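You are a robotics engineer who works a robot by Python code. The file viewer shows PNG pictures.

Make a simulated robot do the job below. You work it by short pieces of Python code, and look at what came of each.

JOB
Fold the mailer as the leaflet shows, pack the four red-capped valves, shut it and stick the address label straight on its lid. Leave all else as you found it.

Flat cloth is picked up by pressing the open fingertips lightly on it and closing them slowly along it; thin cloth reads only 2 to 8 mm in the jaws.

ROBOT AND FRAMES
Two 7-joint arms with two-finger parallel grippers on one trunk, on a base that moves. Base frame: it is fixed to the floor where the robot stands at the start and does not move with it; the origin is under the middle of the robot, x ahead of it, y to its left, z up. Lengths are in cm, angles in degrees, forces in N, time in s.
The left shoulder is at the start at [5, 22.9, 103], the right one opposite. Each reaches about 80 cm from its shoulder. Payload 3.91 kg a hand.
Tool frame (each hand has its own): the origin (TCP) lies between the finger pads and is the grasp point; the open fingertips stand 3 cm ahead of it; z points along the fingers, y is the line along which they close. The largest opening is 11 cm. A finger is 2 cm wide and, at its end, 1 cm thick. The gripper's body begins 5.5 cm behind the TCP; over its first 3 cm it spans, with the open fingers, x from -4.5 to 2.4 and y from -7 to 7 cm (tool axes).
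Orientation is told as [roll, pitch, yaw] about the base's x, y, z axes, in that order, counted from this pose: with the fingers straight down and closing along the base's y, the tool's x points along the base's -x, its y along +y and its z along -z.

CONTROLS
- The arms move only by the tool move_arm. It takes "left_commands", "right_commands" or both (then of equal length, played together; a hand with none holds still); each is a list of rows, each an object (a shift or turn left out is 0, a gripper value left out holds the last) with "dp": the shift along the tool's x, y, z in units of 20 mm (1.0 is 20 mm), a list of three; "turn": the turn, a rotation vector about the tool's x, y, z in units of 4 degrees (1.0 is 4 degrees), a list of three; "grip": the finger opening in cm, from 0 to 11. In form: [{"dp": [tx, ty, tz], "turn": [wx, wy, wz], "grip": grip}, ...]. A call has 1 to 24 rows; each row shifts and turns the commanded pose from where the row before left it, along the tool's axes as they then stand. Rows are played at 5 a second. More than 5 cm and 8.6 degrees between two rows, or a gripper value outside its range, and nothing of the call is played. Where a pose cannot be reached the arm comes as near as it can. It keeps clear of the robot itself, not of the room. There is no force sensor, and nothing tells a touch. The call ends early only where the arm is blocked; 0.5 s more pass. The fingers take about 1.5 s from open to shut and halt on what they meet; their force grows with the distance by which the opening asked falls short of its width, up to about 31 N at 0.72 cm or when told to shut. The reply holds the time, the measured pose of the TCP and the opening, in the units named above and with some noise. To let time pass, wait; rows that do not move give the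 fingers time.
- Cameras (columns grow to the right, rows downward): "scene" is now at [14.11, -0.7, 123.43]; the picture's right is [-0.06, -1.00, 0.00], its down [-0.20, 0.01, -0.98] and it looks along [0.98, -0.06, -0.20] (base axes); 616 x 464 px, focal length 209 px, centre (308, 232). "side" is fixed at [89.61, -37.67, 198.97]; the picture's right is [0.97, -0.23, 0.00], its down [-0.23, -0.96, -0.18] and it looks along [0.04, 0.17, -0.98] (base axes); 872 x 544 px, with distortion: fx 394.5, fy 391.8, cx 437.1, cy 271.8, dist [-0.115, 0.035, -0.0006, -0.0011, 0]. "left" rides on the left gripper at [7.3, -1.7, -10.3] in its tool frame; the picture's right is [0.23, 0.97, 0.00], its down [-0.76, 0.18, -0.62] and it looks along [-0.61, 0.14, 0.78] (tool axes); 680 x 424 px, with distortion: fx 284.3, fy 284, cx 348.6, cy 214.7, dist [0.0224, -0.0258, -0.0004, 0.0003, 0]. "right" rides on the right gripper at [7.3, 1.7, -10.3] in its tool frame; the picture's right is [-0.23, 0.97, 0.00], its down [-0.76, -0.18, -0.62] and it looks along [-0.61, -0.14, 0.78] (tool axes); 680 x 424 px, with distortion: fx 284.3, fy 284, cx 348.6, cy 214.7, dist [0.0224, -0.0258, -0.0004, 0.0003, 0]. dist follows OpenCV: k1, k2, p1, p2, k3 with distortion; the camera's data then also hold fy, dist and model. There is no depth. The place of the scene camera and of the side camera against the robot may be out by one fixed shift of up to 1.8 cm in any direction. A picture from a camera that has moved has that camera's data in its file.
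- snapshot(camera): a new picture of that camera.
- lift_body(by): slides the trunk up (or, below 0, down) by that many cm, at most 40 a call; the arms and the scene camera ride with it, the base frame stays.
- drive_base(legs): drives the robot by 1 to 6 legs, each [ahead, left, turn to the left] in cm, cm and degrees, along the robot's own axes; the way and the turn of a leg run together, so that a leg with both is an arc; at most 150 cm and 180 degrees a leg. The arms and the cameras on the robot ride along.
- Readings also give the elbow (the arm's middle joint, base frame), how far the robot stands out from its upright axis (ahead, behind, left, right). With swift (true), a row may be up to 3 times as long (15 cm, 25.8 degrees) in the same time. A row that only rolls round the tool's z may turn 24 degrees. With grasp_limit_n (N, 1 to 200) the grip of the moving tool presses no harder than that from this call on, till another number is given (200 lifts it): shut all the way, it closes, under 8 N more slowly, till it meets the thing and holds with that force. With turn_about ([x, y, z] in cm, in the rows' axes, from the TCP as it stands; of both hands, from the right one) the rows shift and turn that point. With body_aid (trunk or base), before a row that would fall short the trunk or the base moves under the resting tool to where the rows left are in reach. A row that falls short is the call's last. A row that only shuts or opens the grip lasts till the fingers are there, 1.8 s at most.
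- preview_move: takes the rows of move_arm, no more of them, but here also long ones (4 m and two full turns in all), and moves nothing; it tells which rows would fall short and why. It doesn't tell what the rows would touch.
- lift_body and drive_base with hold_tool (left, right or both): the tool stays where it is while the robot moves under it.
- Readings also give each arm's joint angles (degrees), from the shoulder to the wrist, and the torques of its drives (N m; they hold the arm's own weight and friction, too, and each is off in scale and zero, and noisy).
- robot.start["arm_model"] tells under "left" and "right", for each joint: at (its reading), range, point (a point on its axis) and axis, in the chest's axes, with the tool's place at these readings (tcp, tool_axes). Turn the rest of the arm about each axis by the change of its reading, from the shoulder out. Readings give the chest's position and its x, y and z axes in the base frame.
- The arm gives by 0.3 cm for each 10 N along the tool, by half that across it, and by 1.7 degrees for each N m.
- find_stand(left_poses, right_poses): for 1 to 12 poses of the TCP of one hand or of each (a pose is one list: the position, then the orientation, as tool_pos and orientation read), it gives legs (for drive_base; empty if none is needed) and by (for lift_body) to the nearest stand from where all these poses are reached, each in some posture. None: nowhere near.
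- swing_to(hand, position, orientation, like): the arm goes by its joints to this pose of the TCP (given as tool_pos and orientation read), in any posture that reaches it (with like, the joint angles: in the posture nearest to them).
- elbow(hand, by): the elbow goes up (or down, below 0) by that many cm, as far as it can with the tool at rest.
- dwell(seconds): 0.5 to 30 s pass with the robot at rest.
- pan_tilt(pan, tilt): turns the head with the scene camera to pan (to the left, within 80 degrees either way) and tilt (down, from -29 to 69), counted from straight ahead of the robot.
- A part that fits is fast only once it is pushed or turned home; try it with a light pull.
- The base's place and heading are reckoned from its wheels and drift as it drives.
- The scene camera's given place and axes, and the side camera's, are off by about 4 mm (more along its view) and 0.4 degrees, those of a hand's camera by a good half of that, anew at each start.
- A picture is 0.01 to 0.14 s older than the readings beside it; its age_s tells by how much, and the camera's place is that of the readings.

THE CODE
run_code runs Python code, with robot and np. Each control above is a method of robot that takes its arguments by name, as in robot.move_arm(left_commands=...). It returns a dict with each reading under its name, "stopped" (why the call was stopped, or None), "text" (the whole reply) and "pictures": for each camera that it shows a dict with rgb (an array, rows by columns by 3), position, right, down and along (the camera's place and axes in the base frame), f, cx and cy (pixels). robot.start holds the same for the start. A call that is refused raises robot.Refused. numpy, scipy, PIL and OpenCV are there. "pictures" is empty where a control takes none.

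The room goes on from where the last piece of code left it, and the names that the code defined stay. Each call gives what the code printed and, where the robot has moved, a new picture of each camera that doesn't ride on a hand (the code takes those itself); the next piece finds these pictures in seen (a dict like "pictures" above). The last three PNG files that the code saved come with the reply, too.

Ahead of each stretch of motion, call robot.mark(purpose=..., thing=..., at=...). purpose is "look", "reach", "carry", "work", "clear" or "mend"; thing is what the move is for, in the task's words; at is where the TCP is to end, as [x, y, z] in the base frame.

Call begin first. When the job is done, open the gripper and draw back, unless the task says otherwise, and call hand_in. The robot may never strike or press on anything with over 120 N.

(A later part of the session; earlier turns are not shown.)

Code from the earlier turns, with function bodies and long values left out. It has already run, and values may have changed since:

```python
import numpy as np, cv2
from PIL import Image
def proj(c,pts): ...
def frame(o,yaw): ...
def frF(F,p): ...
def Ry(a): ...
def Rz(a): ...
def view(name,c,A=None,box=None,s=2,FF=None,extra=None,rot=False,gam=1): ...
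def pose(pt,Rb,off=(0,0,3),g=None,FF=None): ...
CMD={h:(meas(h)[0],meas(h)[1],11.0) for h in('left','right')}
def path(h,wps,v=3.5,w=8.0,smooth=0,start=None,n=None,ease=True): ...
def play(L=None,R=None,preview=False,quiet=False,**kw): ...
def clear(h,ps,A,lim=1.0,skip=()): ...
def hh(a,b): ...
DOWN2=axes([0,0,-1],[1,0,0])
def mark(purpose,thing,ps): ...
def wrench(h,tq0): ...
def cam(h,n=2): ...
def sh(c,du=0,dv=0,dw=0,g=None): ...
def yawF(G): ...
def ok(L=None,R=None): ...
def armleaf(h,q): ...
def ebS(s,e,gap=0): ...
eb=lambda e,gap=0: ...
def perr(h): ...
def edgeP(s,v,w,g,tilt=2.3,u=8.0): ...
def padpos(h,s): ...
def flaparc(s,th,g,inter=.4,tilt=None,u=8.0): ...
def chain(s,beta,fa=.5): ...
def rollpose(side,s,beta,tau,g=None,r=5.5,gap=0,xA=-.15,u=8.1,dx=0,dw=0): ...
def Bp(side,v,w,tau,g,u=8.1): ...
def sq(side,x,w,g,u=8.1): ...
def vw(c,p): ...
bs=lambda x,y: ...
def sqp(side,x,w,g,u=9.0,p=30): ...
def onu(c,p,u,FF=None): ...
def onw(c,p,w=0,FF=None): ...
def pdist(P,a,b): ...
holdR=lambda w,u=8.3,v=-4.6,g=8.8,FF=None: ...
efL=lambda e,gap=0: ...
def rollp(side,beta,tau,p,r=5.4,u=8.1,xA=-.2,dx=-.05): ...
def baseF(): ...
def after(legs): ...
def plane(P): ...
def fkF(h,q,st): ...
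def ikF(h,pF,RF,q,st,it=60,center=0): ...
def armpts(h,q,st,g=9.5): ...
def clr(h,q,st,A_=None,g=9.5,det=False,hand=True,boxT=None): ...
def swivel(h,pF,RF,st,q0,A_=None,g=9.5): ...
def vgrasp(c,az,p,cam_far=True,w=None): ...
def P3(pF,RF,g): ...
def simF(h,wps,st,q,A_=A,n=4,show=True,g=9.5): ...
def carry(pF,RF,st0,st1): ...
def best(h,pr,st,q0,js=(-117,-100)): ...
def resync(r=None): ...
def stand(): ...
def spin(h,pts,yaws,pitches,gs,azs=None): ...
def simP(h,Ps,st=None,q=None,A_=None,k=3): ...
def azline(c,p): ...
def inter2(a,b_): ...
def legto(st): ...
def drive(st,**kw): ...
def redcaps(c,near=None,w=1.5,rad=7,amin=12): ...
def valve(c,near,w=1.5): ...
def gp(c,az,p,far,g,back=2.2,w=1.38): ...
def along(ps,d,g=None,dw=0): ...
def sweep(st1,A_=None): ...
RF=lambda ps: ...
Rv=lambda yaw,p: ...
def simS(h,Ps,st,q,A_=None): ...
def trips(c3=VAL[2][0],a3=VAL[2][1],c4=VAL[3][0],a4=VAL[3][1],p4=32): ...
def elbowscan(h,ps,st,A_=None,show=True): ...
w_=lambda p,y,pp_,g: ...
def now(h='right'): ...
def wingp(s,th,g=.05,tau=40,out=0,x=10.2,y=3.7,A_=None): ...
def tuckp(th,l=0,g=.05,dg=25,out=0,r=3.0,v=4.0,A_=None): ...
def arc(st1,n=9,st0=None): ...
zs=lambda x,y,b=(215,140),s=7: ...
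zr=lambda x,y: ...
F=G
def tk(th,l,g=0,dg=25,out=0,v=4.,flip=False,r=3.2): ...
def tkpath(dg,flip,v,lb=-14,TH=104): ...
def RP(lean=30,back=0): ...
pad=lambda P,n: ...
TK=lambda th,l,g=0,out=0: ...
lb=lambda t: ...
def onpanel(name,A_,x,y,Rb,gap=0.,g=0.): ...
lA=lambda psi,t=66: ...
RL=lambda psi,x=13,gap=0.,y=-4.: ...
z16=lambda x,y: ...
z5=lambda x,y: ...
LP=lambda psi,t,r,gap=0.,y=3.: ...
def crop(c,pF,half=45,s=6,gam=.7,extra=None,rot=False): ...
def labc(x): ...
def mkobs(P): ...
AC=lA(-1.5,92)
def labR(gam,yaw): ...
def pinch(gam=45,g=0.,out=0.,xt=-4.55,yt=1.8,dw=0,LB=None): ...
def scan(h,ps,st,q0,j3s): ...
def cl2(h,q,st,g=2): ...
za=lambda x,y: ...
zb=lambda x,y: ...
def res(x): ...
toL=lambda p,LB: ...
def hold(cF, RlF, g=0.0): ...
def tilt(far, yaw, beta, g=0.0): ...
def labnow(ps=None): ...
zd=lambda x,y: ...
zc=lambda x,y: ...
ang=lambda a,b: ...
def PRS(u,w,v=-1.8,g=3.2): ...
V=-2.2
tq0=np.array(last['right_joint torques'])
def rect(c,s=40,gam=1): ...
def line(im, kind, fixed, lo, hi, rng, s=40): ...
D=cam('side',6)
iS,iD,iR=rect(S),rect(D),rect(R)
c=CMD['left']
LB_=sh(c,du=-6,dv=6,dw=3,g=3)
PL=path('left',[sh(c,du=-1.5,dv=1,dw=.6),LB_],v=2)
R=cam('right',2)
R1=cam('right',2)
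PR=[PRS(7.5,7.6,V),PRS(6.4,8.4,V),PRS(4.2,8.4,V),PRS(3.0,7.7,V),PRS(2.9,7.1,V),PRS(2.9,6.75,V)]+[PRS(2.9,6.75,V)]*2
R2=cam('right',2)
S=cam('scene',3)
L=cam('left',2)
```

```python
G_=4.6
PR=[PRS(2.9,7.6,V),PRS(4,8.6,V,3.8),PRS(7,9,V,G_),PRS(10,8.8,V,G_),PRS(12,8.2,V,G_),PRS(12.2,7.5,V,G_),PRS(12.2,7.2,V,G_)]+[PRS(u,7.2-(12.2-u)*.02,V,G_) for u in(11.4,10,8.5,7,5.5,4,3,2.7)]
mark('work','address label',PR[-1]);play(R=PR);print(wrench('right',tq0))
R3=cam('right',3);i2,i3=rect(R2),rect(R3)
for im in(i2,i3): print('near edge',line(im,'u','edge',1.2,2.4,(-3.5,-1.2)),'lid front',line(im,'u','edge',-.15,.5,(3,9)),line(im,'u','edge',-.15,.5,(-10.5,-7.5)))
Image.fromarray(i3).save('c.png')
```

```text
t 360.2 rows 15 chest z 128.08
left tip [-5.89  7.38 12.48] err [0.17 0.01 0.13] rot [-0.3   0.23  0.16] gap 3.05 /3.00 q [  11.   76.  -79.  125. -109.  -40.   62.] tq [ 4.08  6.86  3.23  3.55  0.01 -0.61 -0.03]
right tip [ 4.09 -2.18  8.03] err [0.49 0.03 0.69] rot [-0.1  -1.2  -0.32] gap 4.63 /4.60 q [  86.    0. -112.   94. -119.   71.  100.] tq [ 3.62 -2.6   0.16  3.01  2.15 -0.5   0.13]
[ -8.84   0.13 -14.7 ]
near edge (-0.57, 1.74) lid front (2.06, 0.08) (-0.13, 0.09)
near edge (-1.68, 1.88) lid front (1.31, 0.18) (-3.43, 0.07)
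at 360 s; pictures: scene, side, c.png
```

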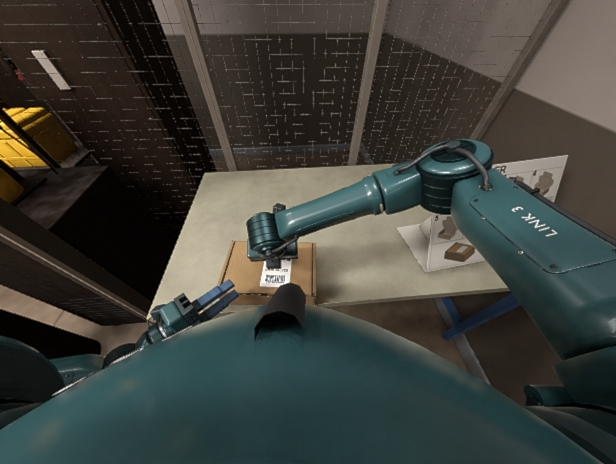

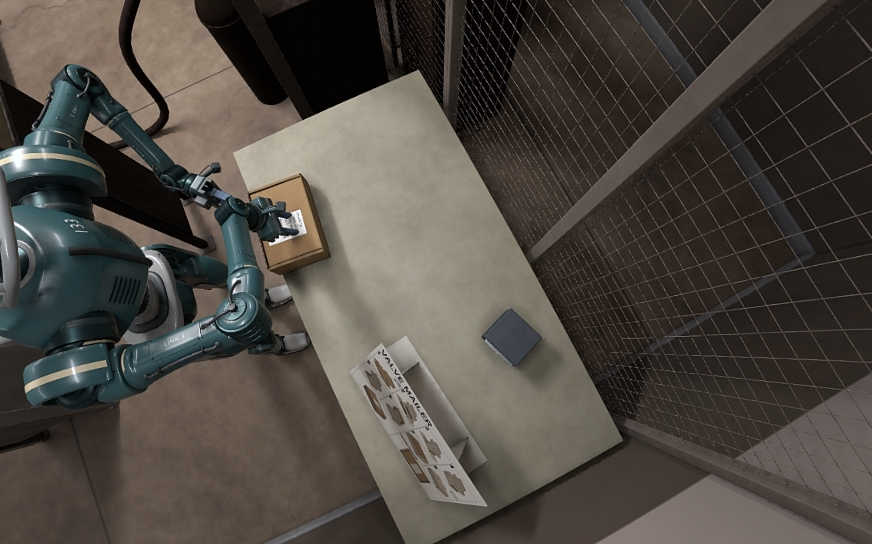

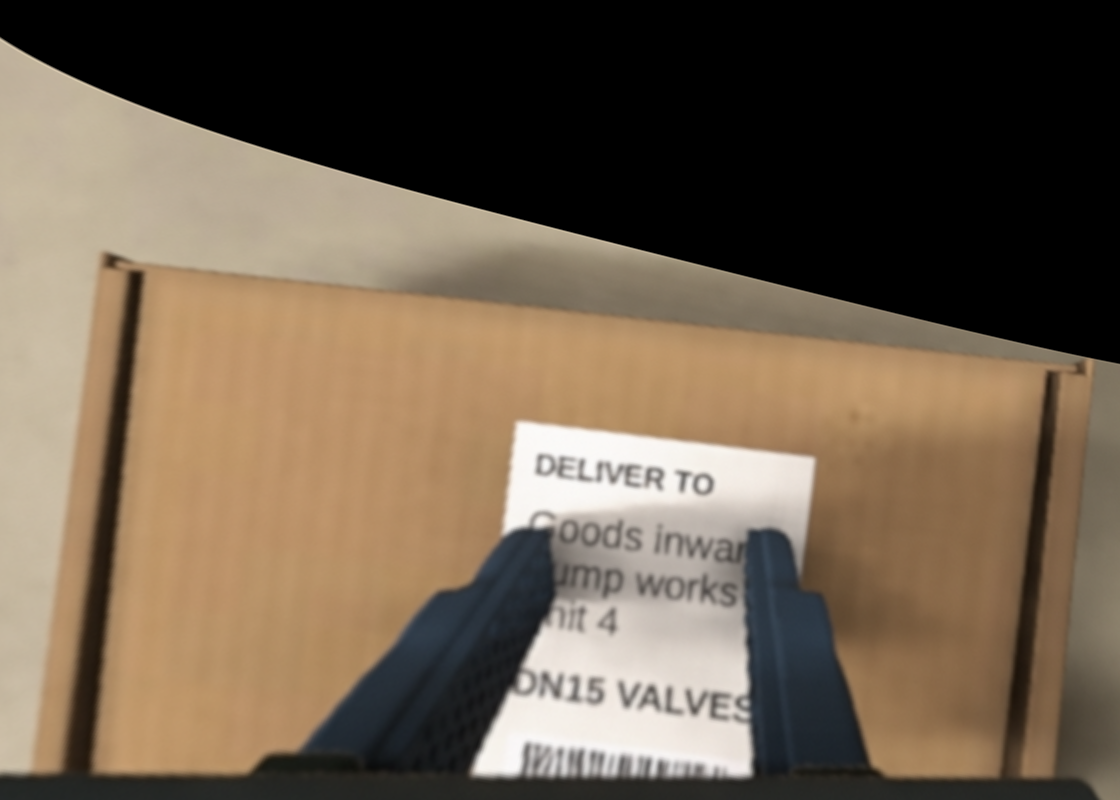

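```python
a,b=np.array([18-254/40,14-104/40]),np.array([18-360/40,14-1090/40])  # back corners in the rectified picture
yw=np.degrees(np.arctan2(-(a-b)[0],(a-b)[1]));mid=(a+b)/2;o=mid-Rz(yw)[:2,0]*16.1;print(yw,o)
F0=F;G=frame(frF(F,[o[0],o[1]+.1,0]),yawF(F)+yw)
S=cam('scene',3);L=cam('left',2);D=cam('side',3)
view('s.png',S,AC,FF=G,box=(190,200,350,320),s=7);view('l.png',L,AC,FF=G,s=1.5,gam=.7)
for px in[(200,316),(340,304)]: print(onw(S,px,-.19).round(1))
```

```text
-6.136020567311015 [-5.68  0.8 ]
[-7.4 19.6 -0.2]
[ -7.2 -18.6  -0.2]
at 360 s; pictures: s.png, l.png
```

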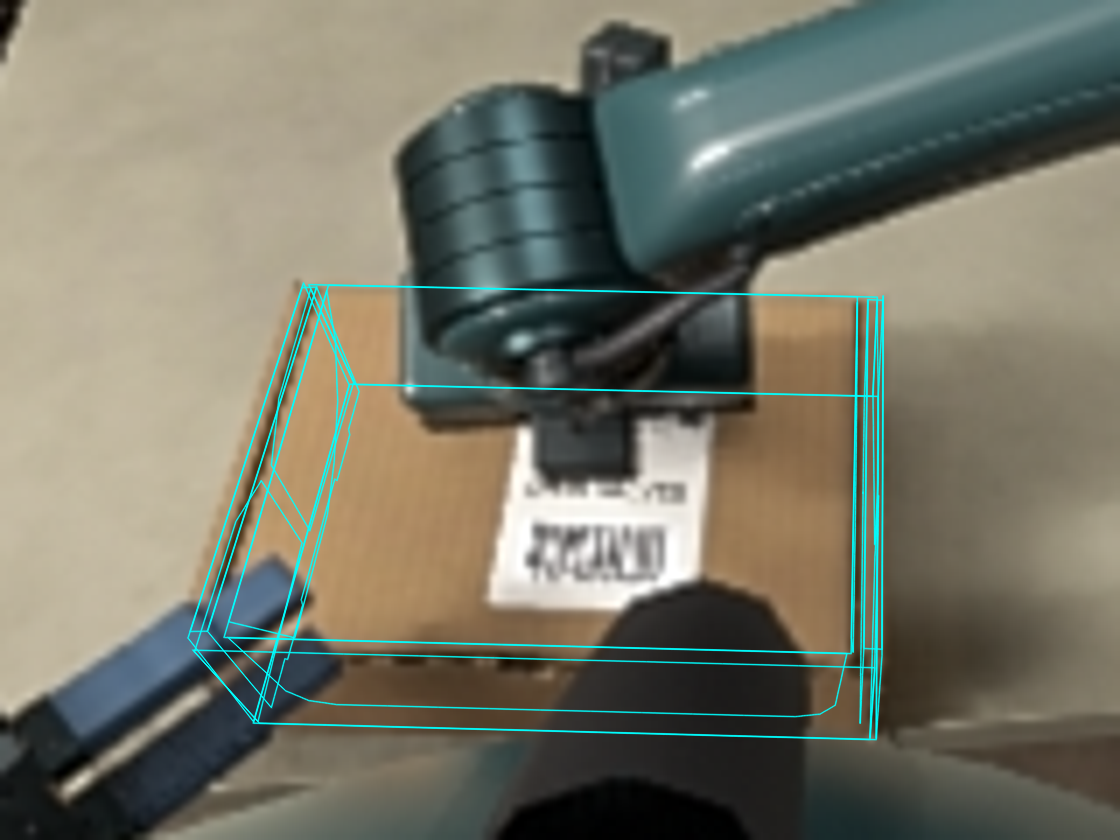

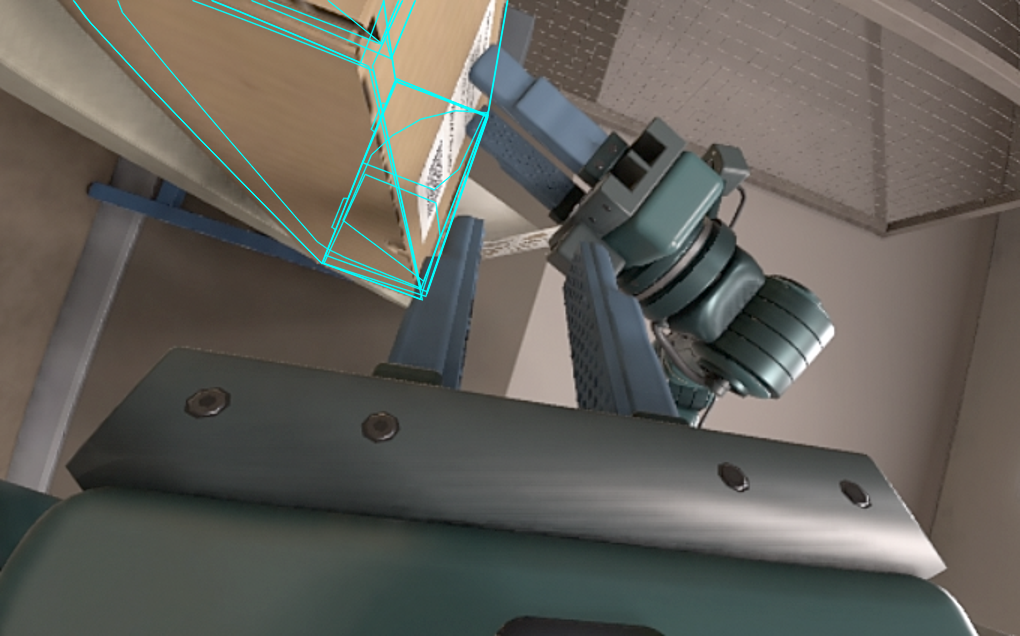

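```python
RD2=Ry(-12)@DOWN2
PU=lambda u,w,g=8.5,v=0.:pose(np.array([u,v,w]),RD2,(.9,0,3),g)
c=CMD['left'];LP_=sh(c,du=3,dv=18,dw=6,g=6)
PL=path('left',[sh(c,du=-.5,dv=4,dw=3),LP_],smooth=1,v=3.5)
PR=[PRS(3.1,7.6,V,G_),PRS(3.1,8.6,V,G_)]+path('right',[PRS(2,11,V,5),PU(-8.6,11.5),PU(-9,7),PU(-8.4,4)],smooth=1,v=2.8,start=PRS(3.1,8.6,V,G_))
Pp=path('right',[PU(-.35,4)],v=1.3,start=PR[-1])
n=max(len(PL),len(PR));print(len(PL),len(PR),[hh(a,b) for a,b in zip(pad(PL,n),pad(PR,n))])
F=G;print([clear('right',p,AC,1.) for p in PR[2:]],[clear('left',p,AC,1.) for p in PL]);F=F0
simP('left',PL,A_=AC);simP('right',PR+Pp,A_=AC,k=5)
if ok(PL,PR+Pp):
    mark('mend','mailer',Pp[-1]);play(PL,PR+Pp);print(wrench('right',tq0))
    S=cam('scene',3);R=cam('right',2);view('s.png',S,AC,box=(190,200,350,320),s=7);view('r.png',R,AC,s=1.5)
```

```text
8 12 [6.3, 8.2, 10.3, 12.3, 14.7, 17.1, 18.8, 19.7, 19.7, 19.6, 19.5, 19.5]
[{}, {}, {}, {}, {}, {}, {}, {}, {}, {}] [{}, {}, {}, {}, {}, {}, {}, {}]
  l 2 [-7.8 16.2 16. ] [   9.   89.  -76.  126. -118.  -45.   78.] e0.0 (8.7, 'lid') [-29.  48.  41.]
  l 5 [-5.8 24.7 18. ] [   3.  100.  -68.  118. -126.  -56.   97.] e0.0 (14.0, 'lid') [-29.  48.  46.]
  l 7 [-5.  27.6 18.6] [  -4.  102.  -62.  113. -127.  -61.  102.] e0.0 (16.2, 'lid') [-28.  47.  48.]
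  r 4 [-2.1 -1.5 14.2] [  86.    2. -106.  103. -116.   79.  102.] e0.0 (4.2, 'lid') [ -6. -30.  40.]
  r 9 [-10.4   0.    9.3] [  78.   -3. -110.  108. -119.   80.  112.] e0.0 (9.1, 'tuck') [ -6. -28.  36.]
  r 14 [-6.8 -0.   6.7] [  73.   -1. -108.  100. -122.   79.  103.] e0.0 (5.7, 'tuck') [ -7. -29.  33.]
  r 19 [-1.9  0.   6.7] [  74.   -1. -106.   91. -119.   76.   95.] e0.0 (0.7, 'tuck') [ -7. -29.  34.]
every row is in reach
t 364.6 rows 20 chest z 127.51
left tip [-2.8  25.33 18.45] err [ 0.26 -0.04  0.1 ] rot [ 0.03 -0.28 -0.13] gap 5.97 /6.00 q [  15.  102.  -78.  114. -132.  -59.  105.] tq [ 3.27  9.4   3.87  0.07  0.37 -0.74  0.07]
right tip [-1.55 -0.01  3.79] err [-0.28 -0.02 -0.02] rot [ 0.1   0.7  -0.07] gap 8.51 /8.50 q [  82.   -4. -113.   92. -112.   69.   99.] tq [13.75  0.46  5.37 -1.76 -1.16  0.2  -0.01]
[ 2.93 -0.4   0.65]
at 365 s; pictures: scene, side, s.png, r.png
```

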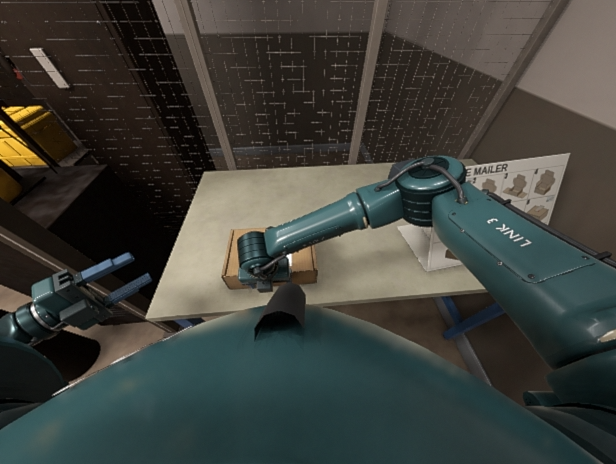

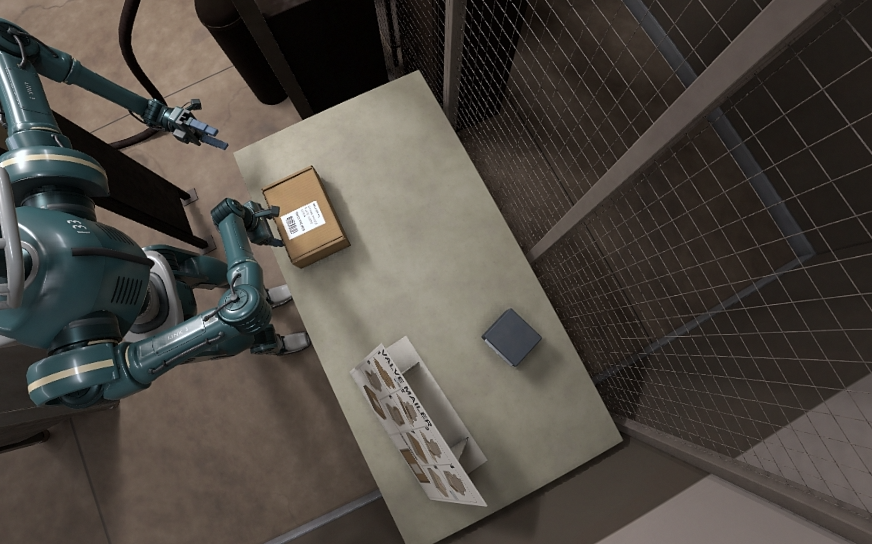

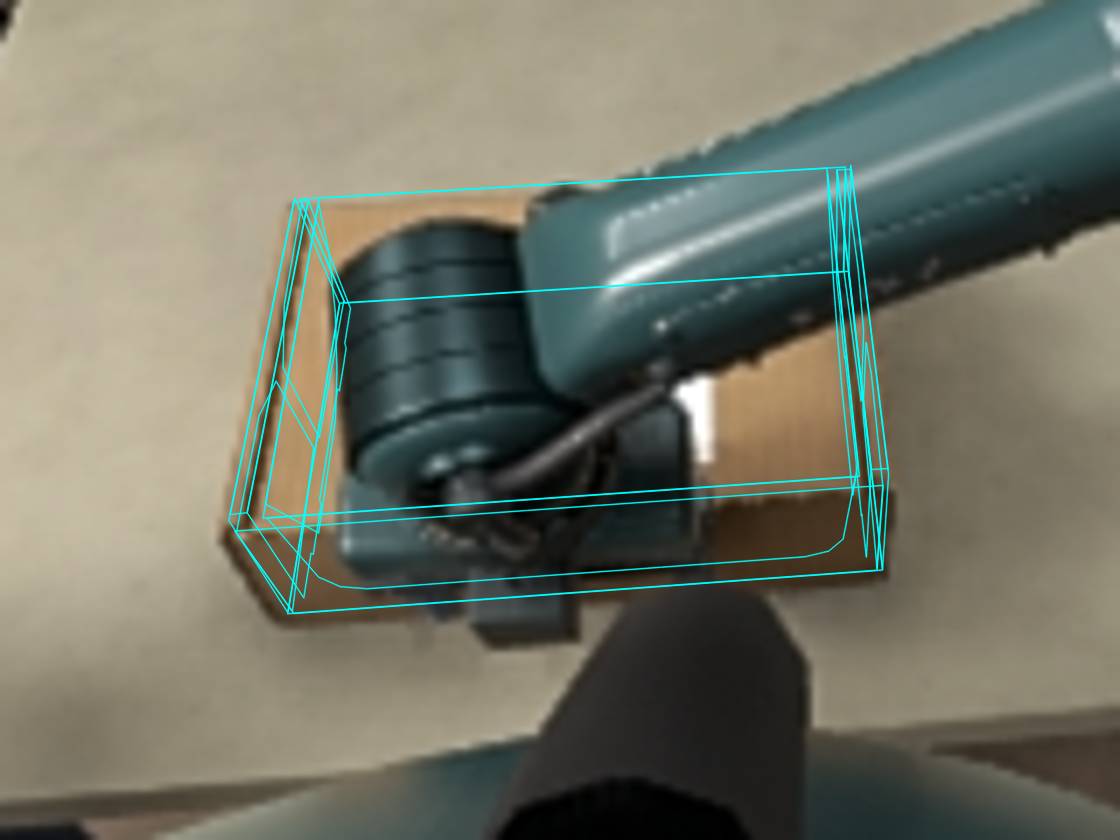

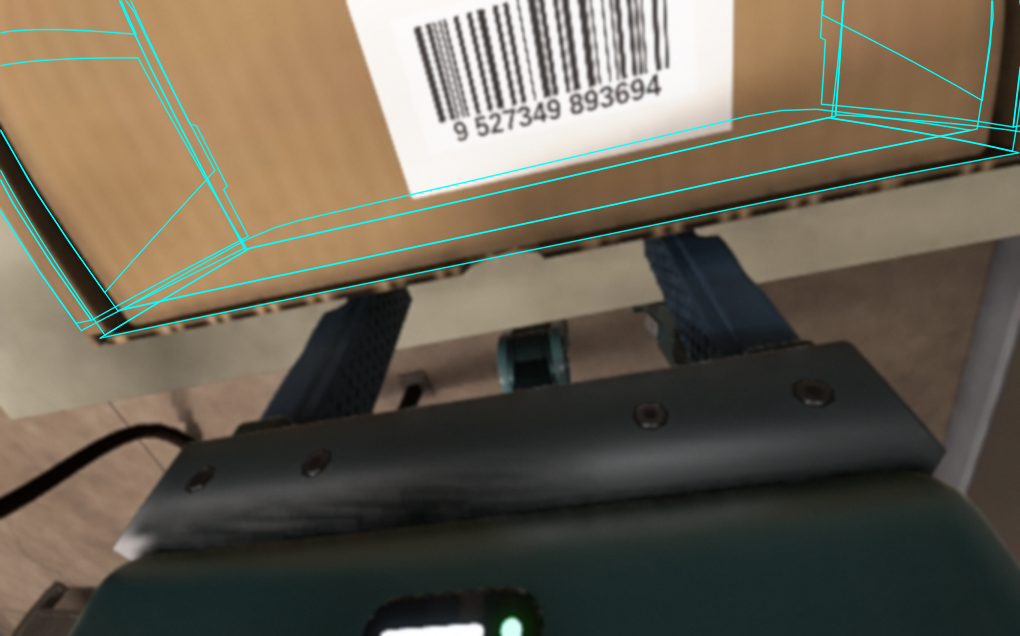

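```python
END=pose(np.array([-6,-23,20.]),RD2,(0,0,3),8.5)
PR=path('right',[PU(-3,5),PU(-4.5,13,v=-3),END],smooth=1,v=3.3)
print([clear('right',p,AC,.8) for p in PR])
if ok(R=PR):
    mark('clear','mailer',END);play(R=PR);now('right')
    S=cam('scene',6);D=cam('side',6);R=cam('right',2);L=cam('left',2)
    iS,iD=rect(S),rect(D)
    print('scene lid gaps',line(iS,'v','dark',11,12.5,(1,15)),line(iS,'v','dark',-12.1,-10.8,(1,15)),'label',line(iS,'v','edge',1.2,2.8,(2.5,12)),line(iS,'v','edge',-6.5,-5.1,(2.5,12)))
    print('side lid gaps',line(iD,'v','dark',11.2,12.6,(1,15)),line(iD,'v','dark',-12,-10.7,(1,15)),'label',line(iD,'v','edge',1.3,2.8,(2.5,12)),line(iD,'v','edge',-6.3,-5,(2.5,12)))
    Image.fromarray(iD).save('b.png');view('s.png',S,None,box=(210,210,335,300),s=9);view('r.png',R,None,s=1.5,gam=.8)
```

```text
[{}, {}, {}, {}, {}, {}, {}, {}, {}, {}, {}, {}]
every row is in reach
t 367.4 rows 12 chest z 127.63
left tip [-2.78 25.33 18.44] err [ 0.29 -0.03  0.09] rot [-0.04 -0.2  -0.13] gap 5.97 /6.00 q [  15.  102.  -78.  114. -132.  -59.  105.] tq [ 2.8   9.32  3.51  0.    0.46 -0.72  0.06]
right tip [ -6.12 -23.    19.83] err [-0.12 -0.   -0.17] rot [0.1  0.1  0.03] gap 8.51 /8.50 q [ 104.   46. -107.  137. -100.   78.   86.] tq [10.13 -0.87  4.21 -1.   -0.1   0.11  0.05]
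elbow [-15.91 -52.05  47.38] {}
scene lid gaps (-0.13, 11.76) (0.13, -11.53) label (-0.3, 1.86) (-0.01, -5.76)
side lid gaps (0.38, 11.89) (0.43, -11.47) label (0.07, 1.94) (0.04, -5.68)
at 367 s; pictures: scene, side, b.png, s.png, r.png
```

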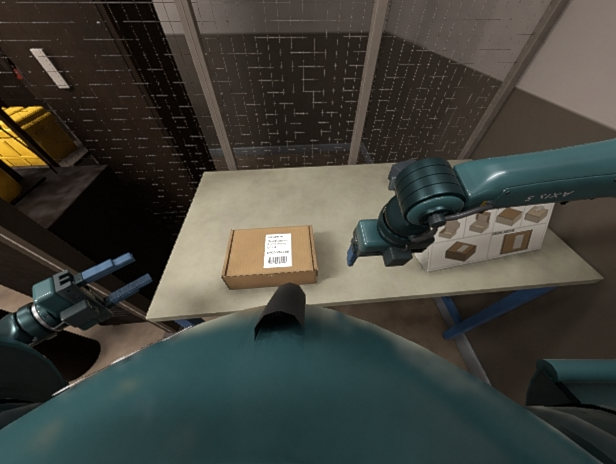

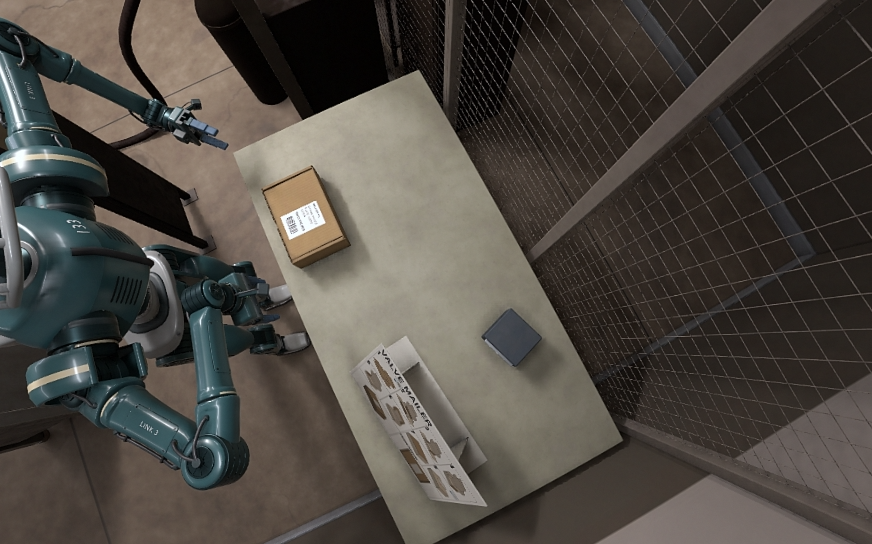

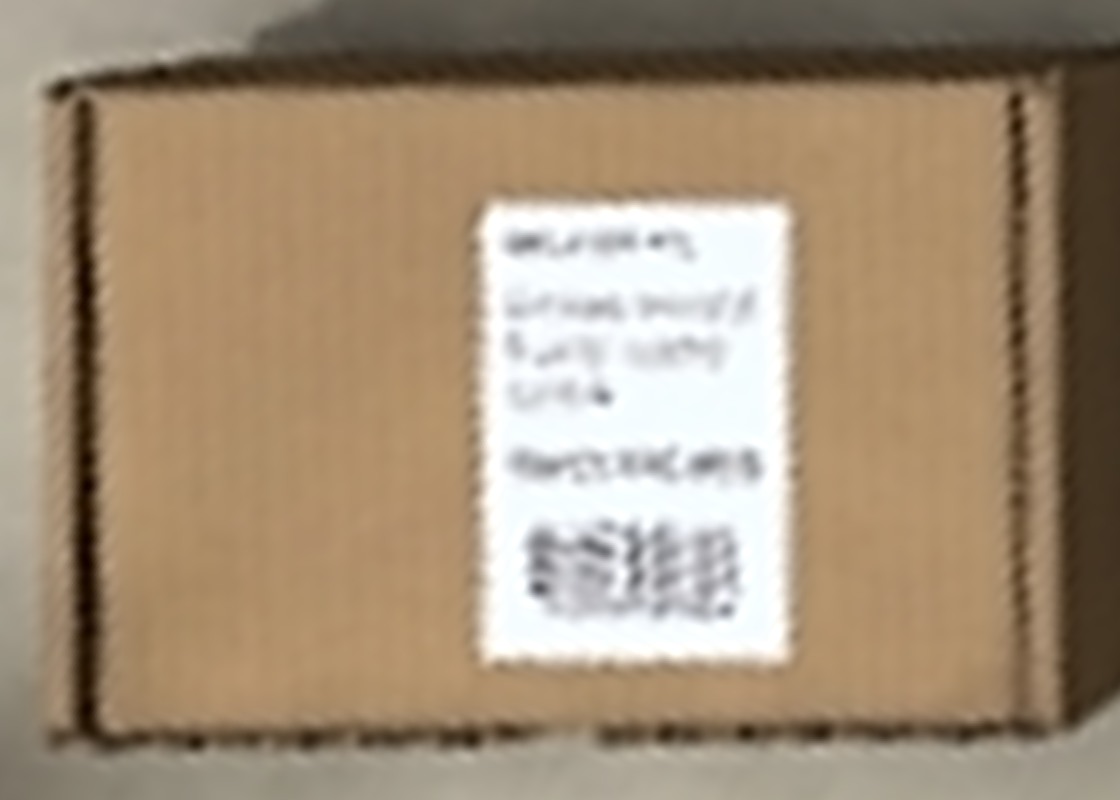

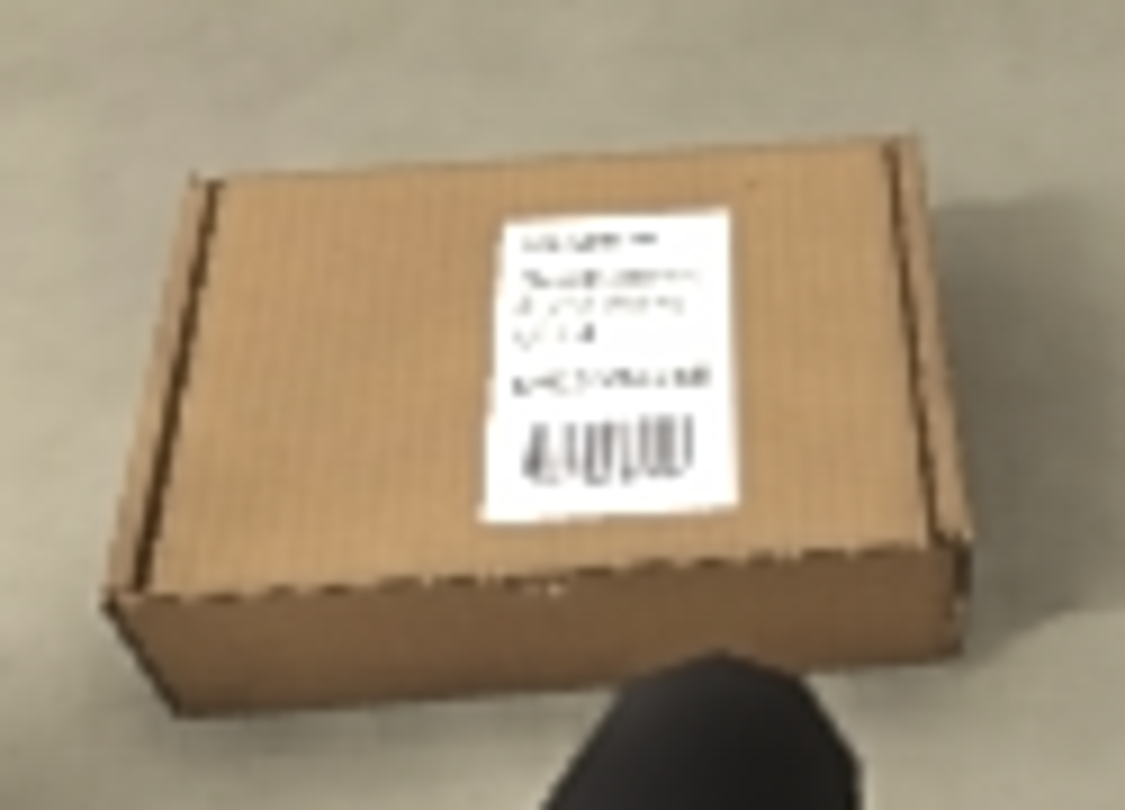

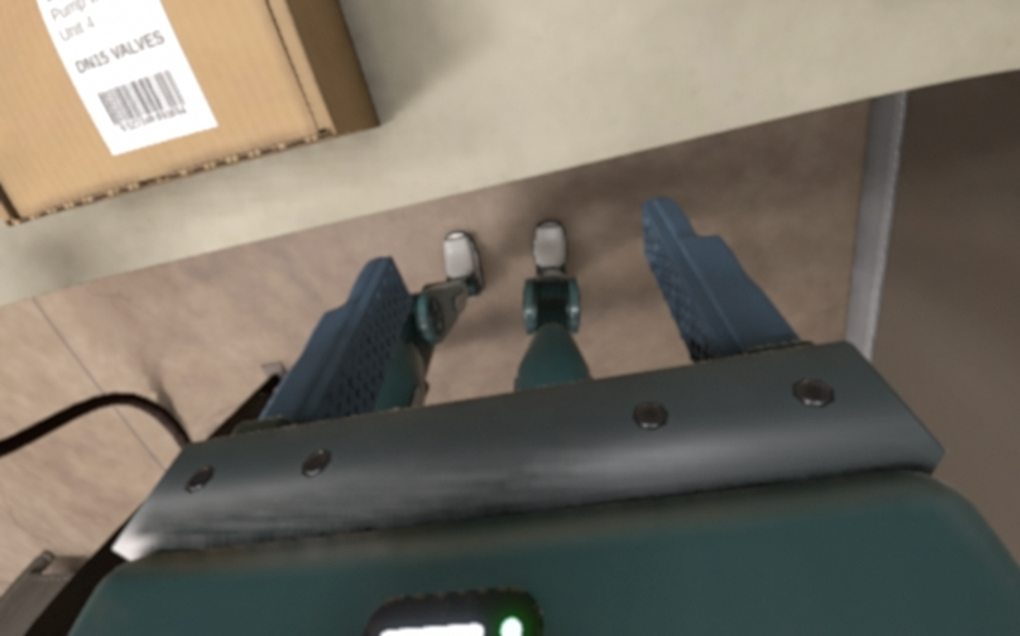

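```python
D0=robot.start['pictures']['side'];D=cam('side',3)
a=view(None,D0,None,box=(200,50,650,544),s=1.7);b=view(None,D,None,box=(200,50,650,544),s=1.7);Image.fromarray(np.concatenate([a,b],1)).save('d.png')
```

```text
at 367 s; pictures: d.png
```

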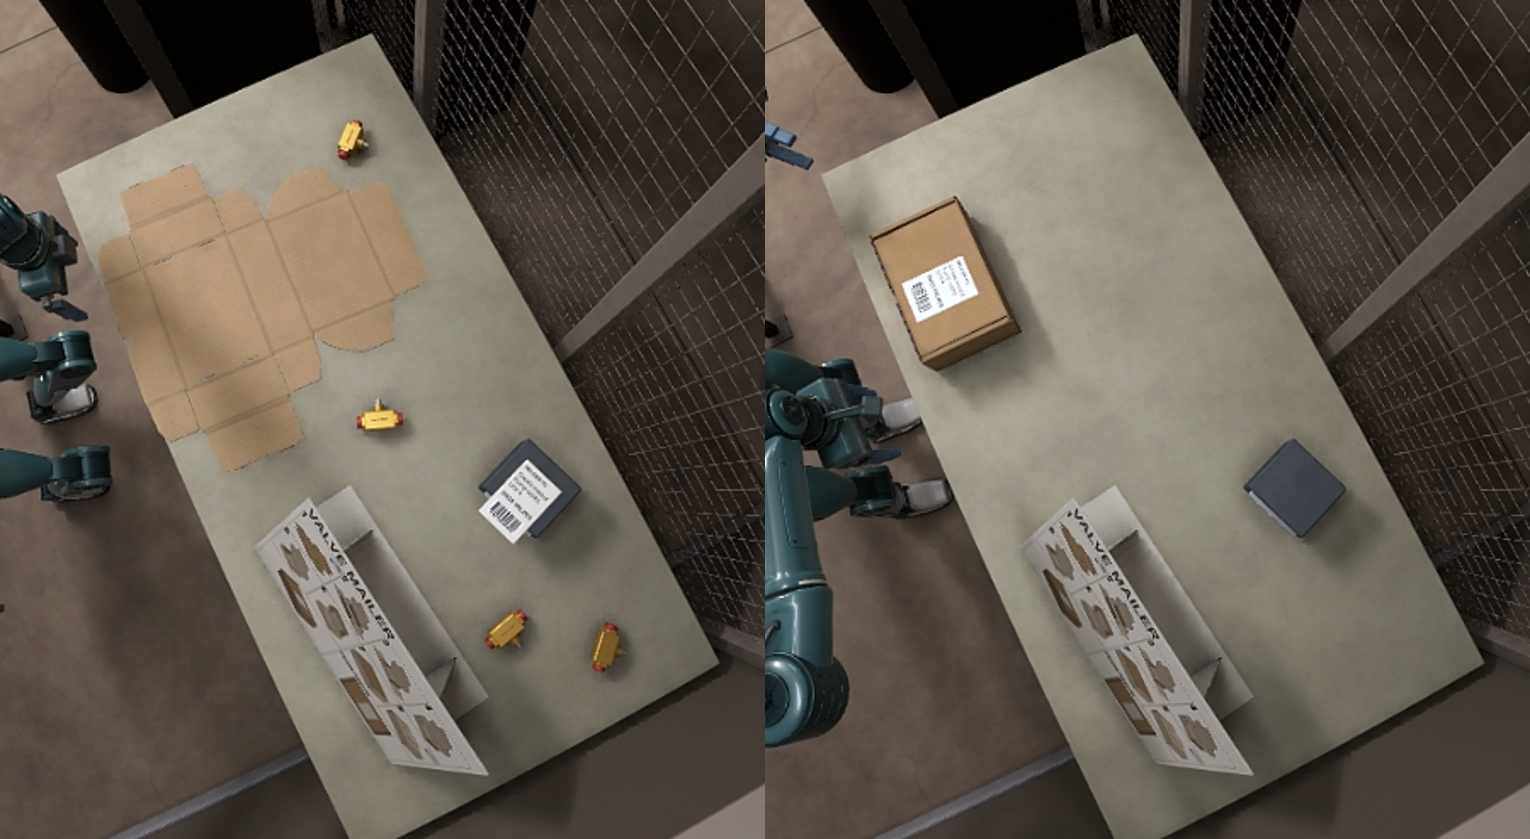

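Request:
hand_in()

```text
Handed in.
```

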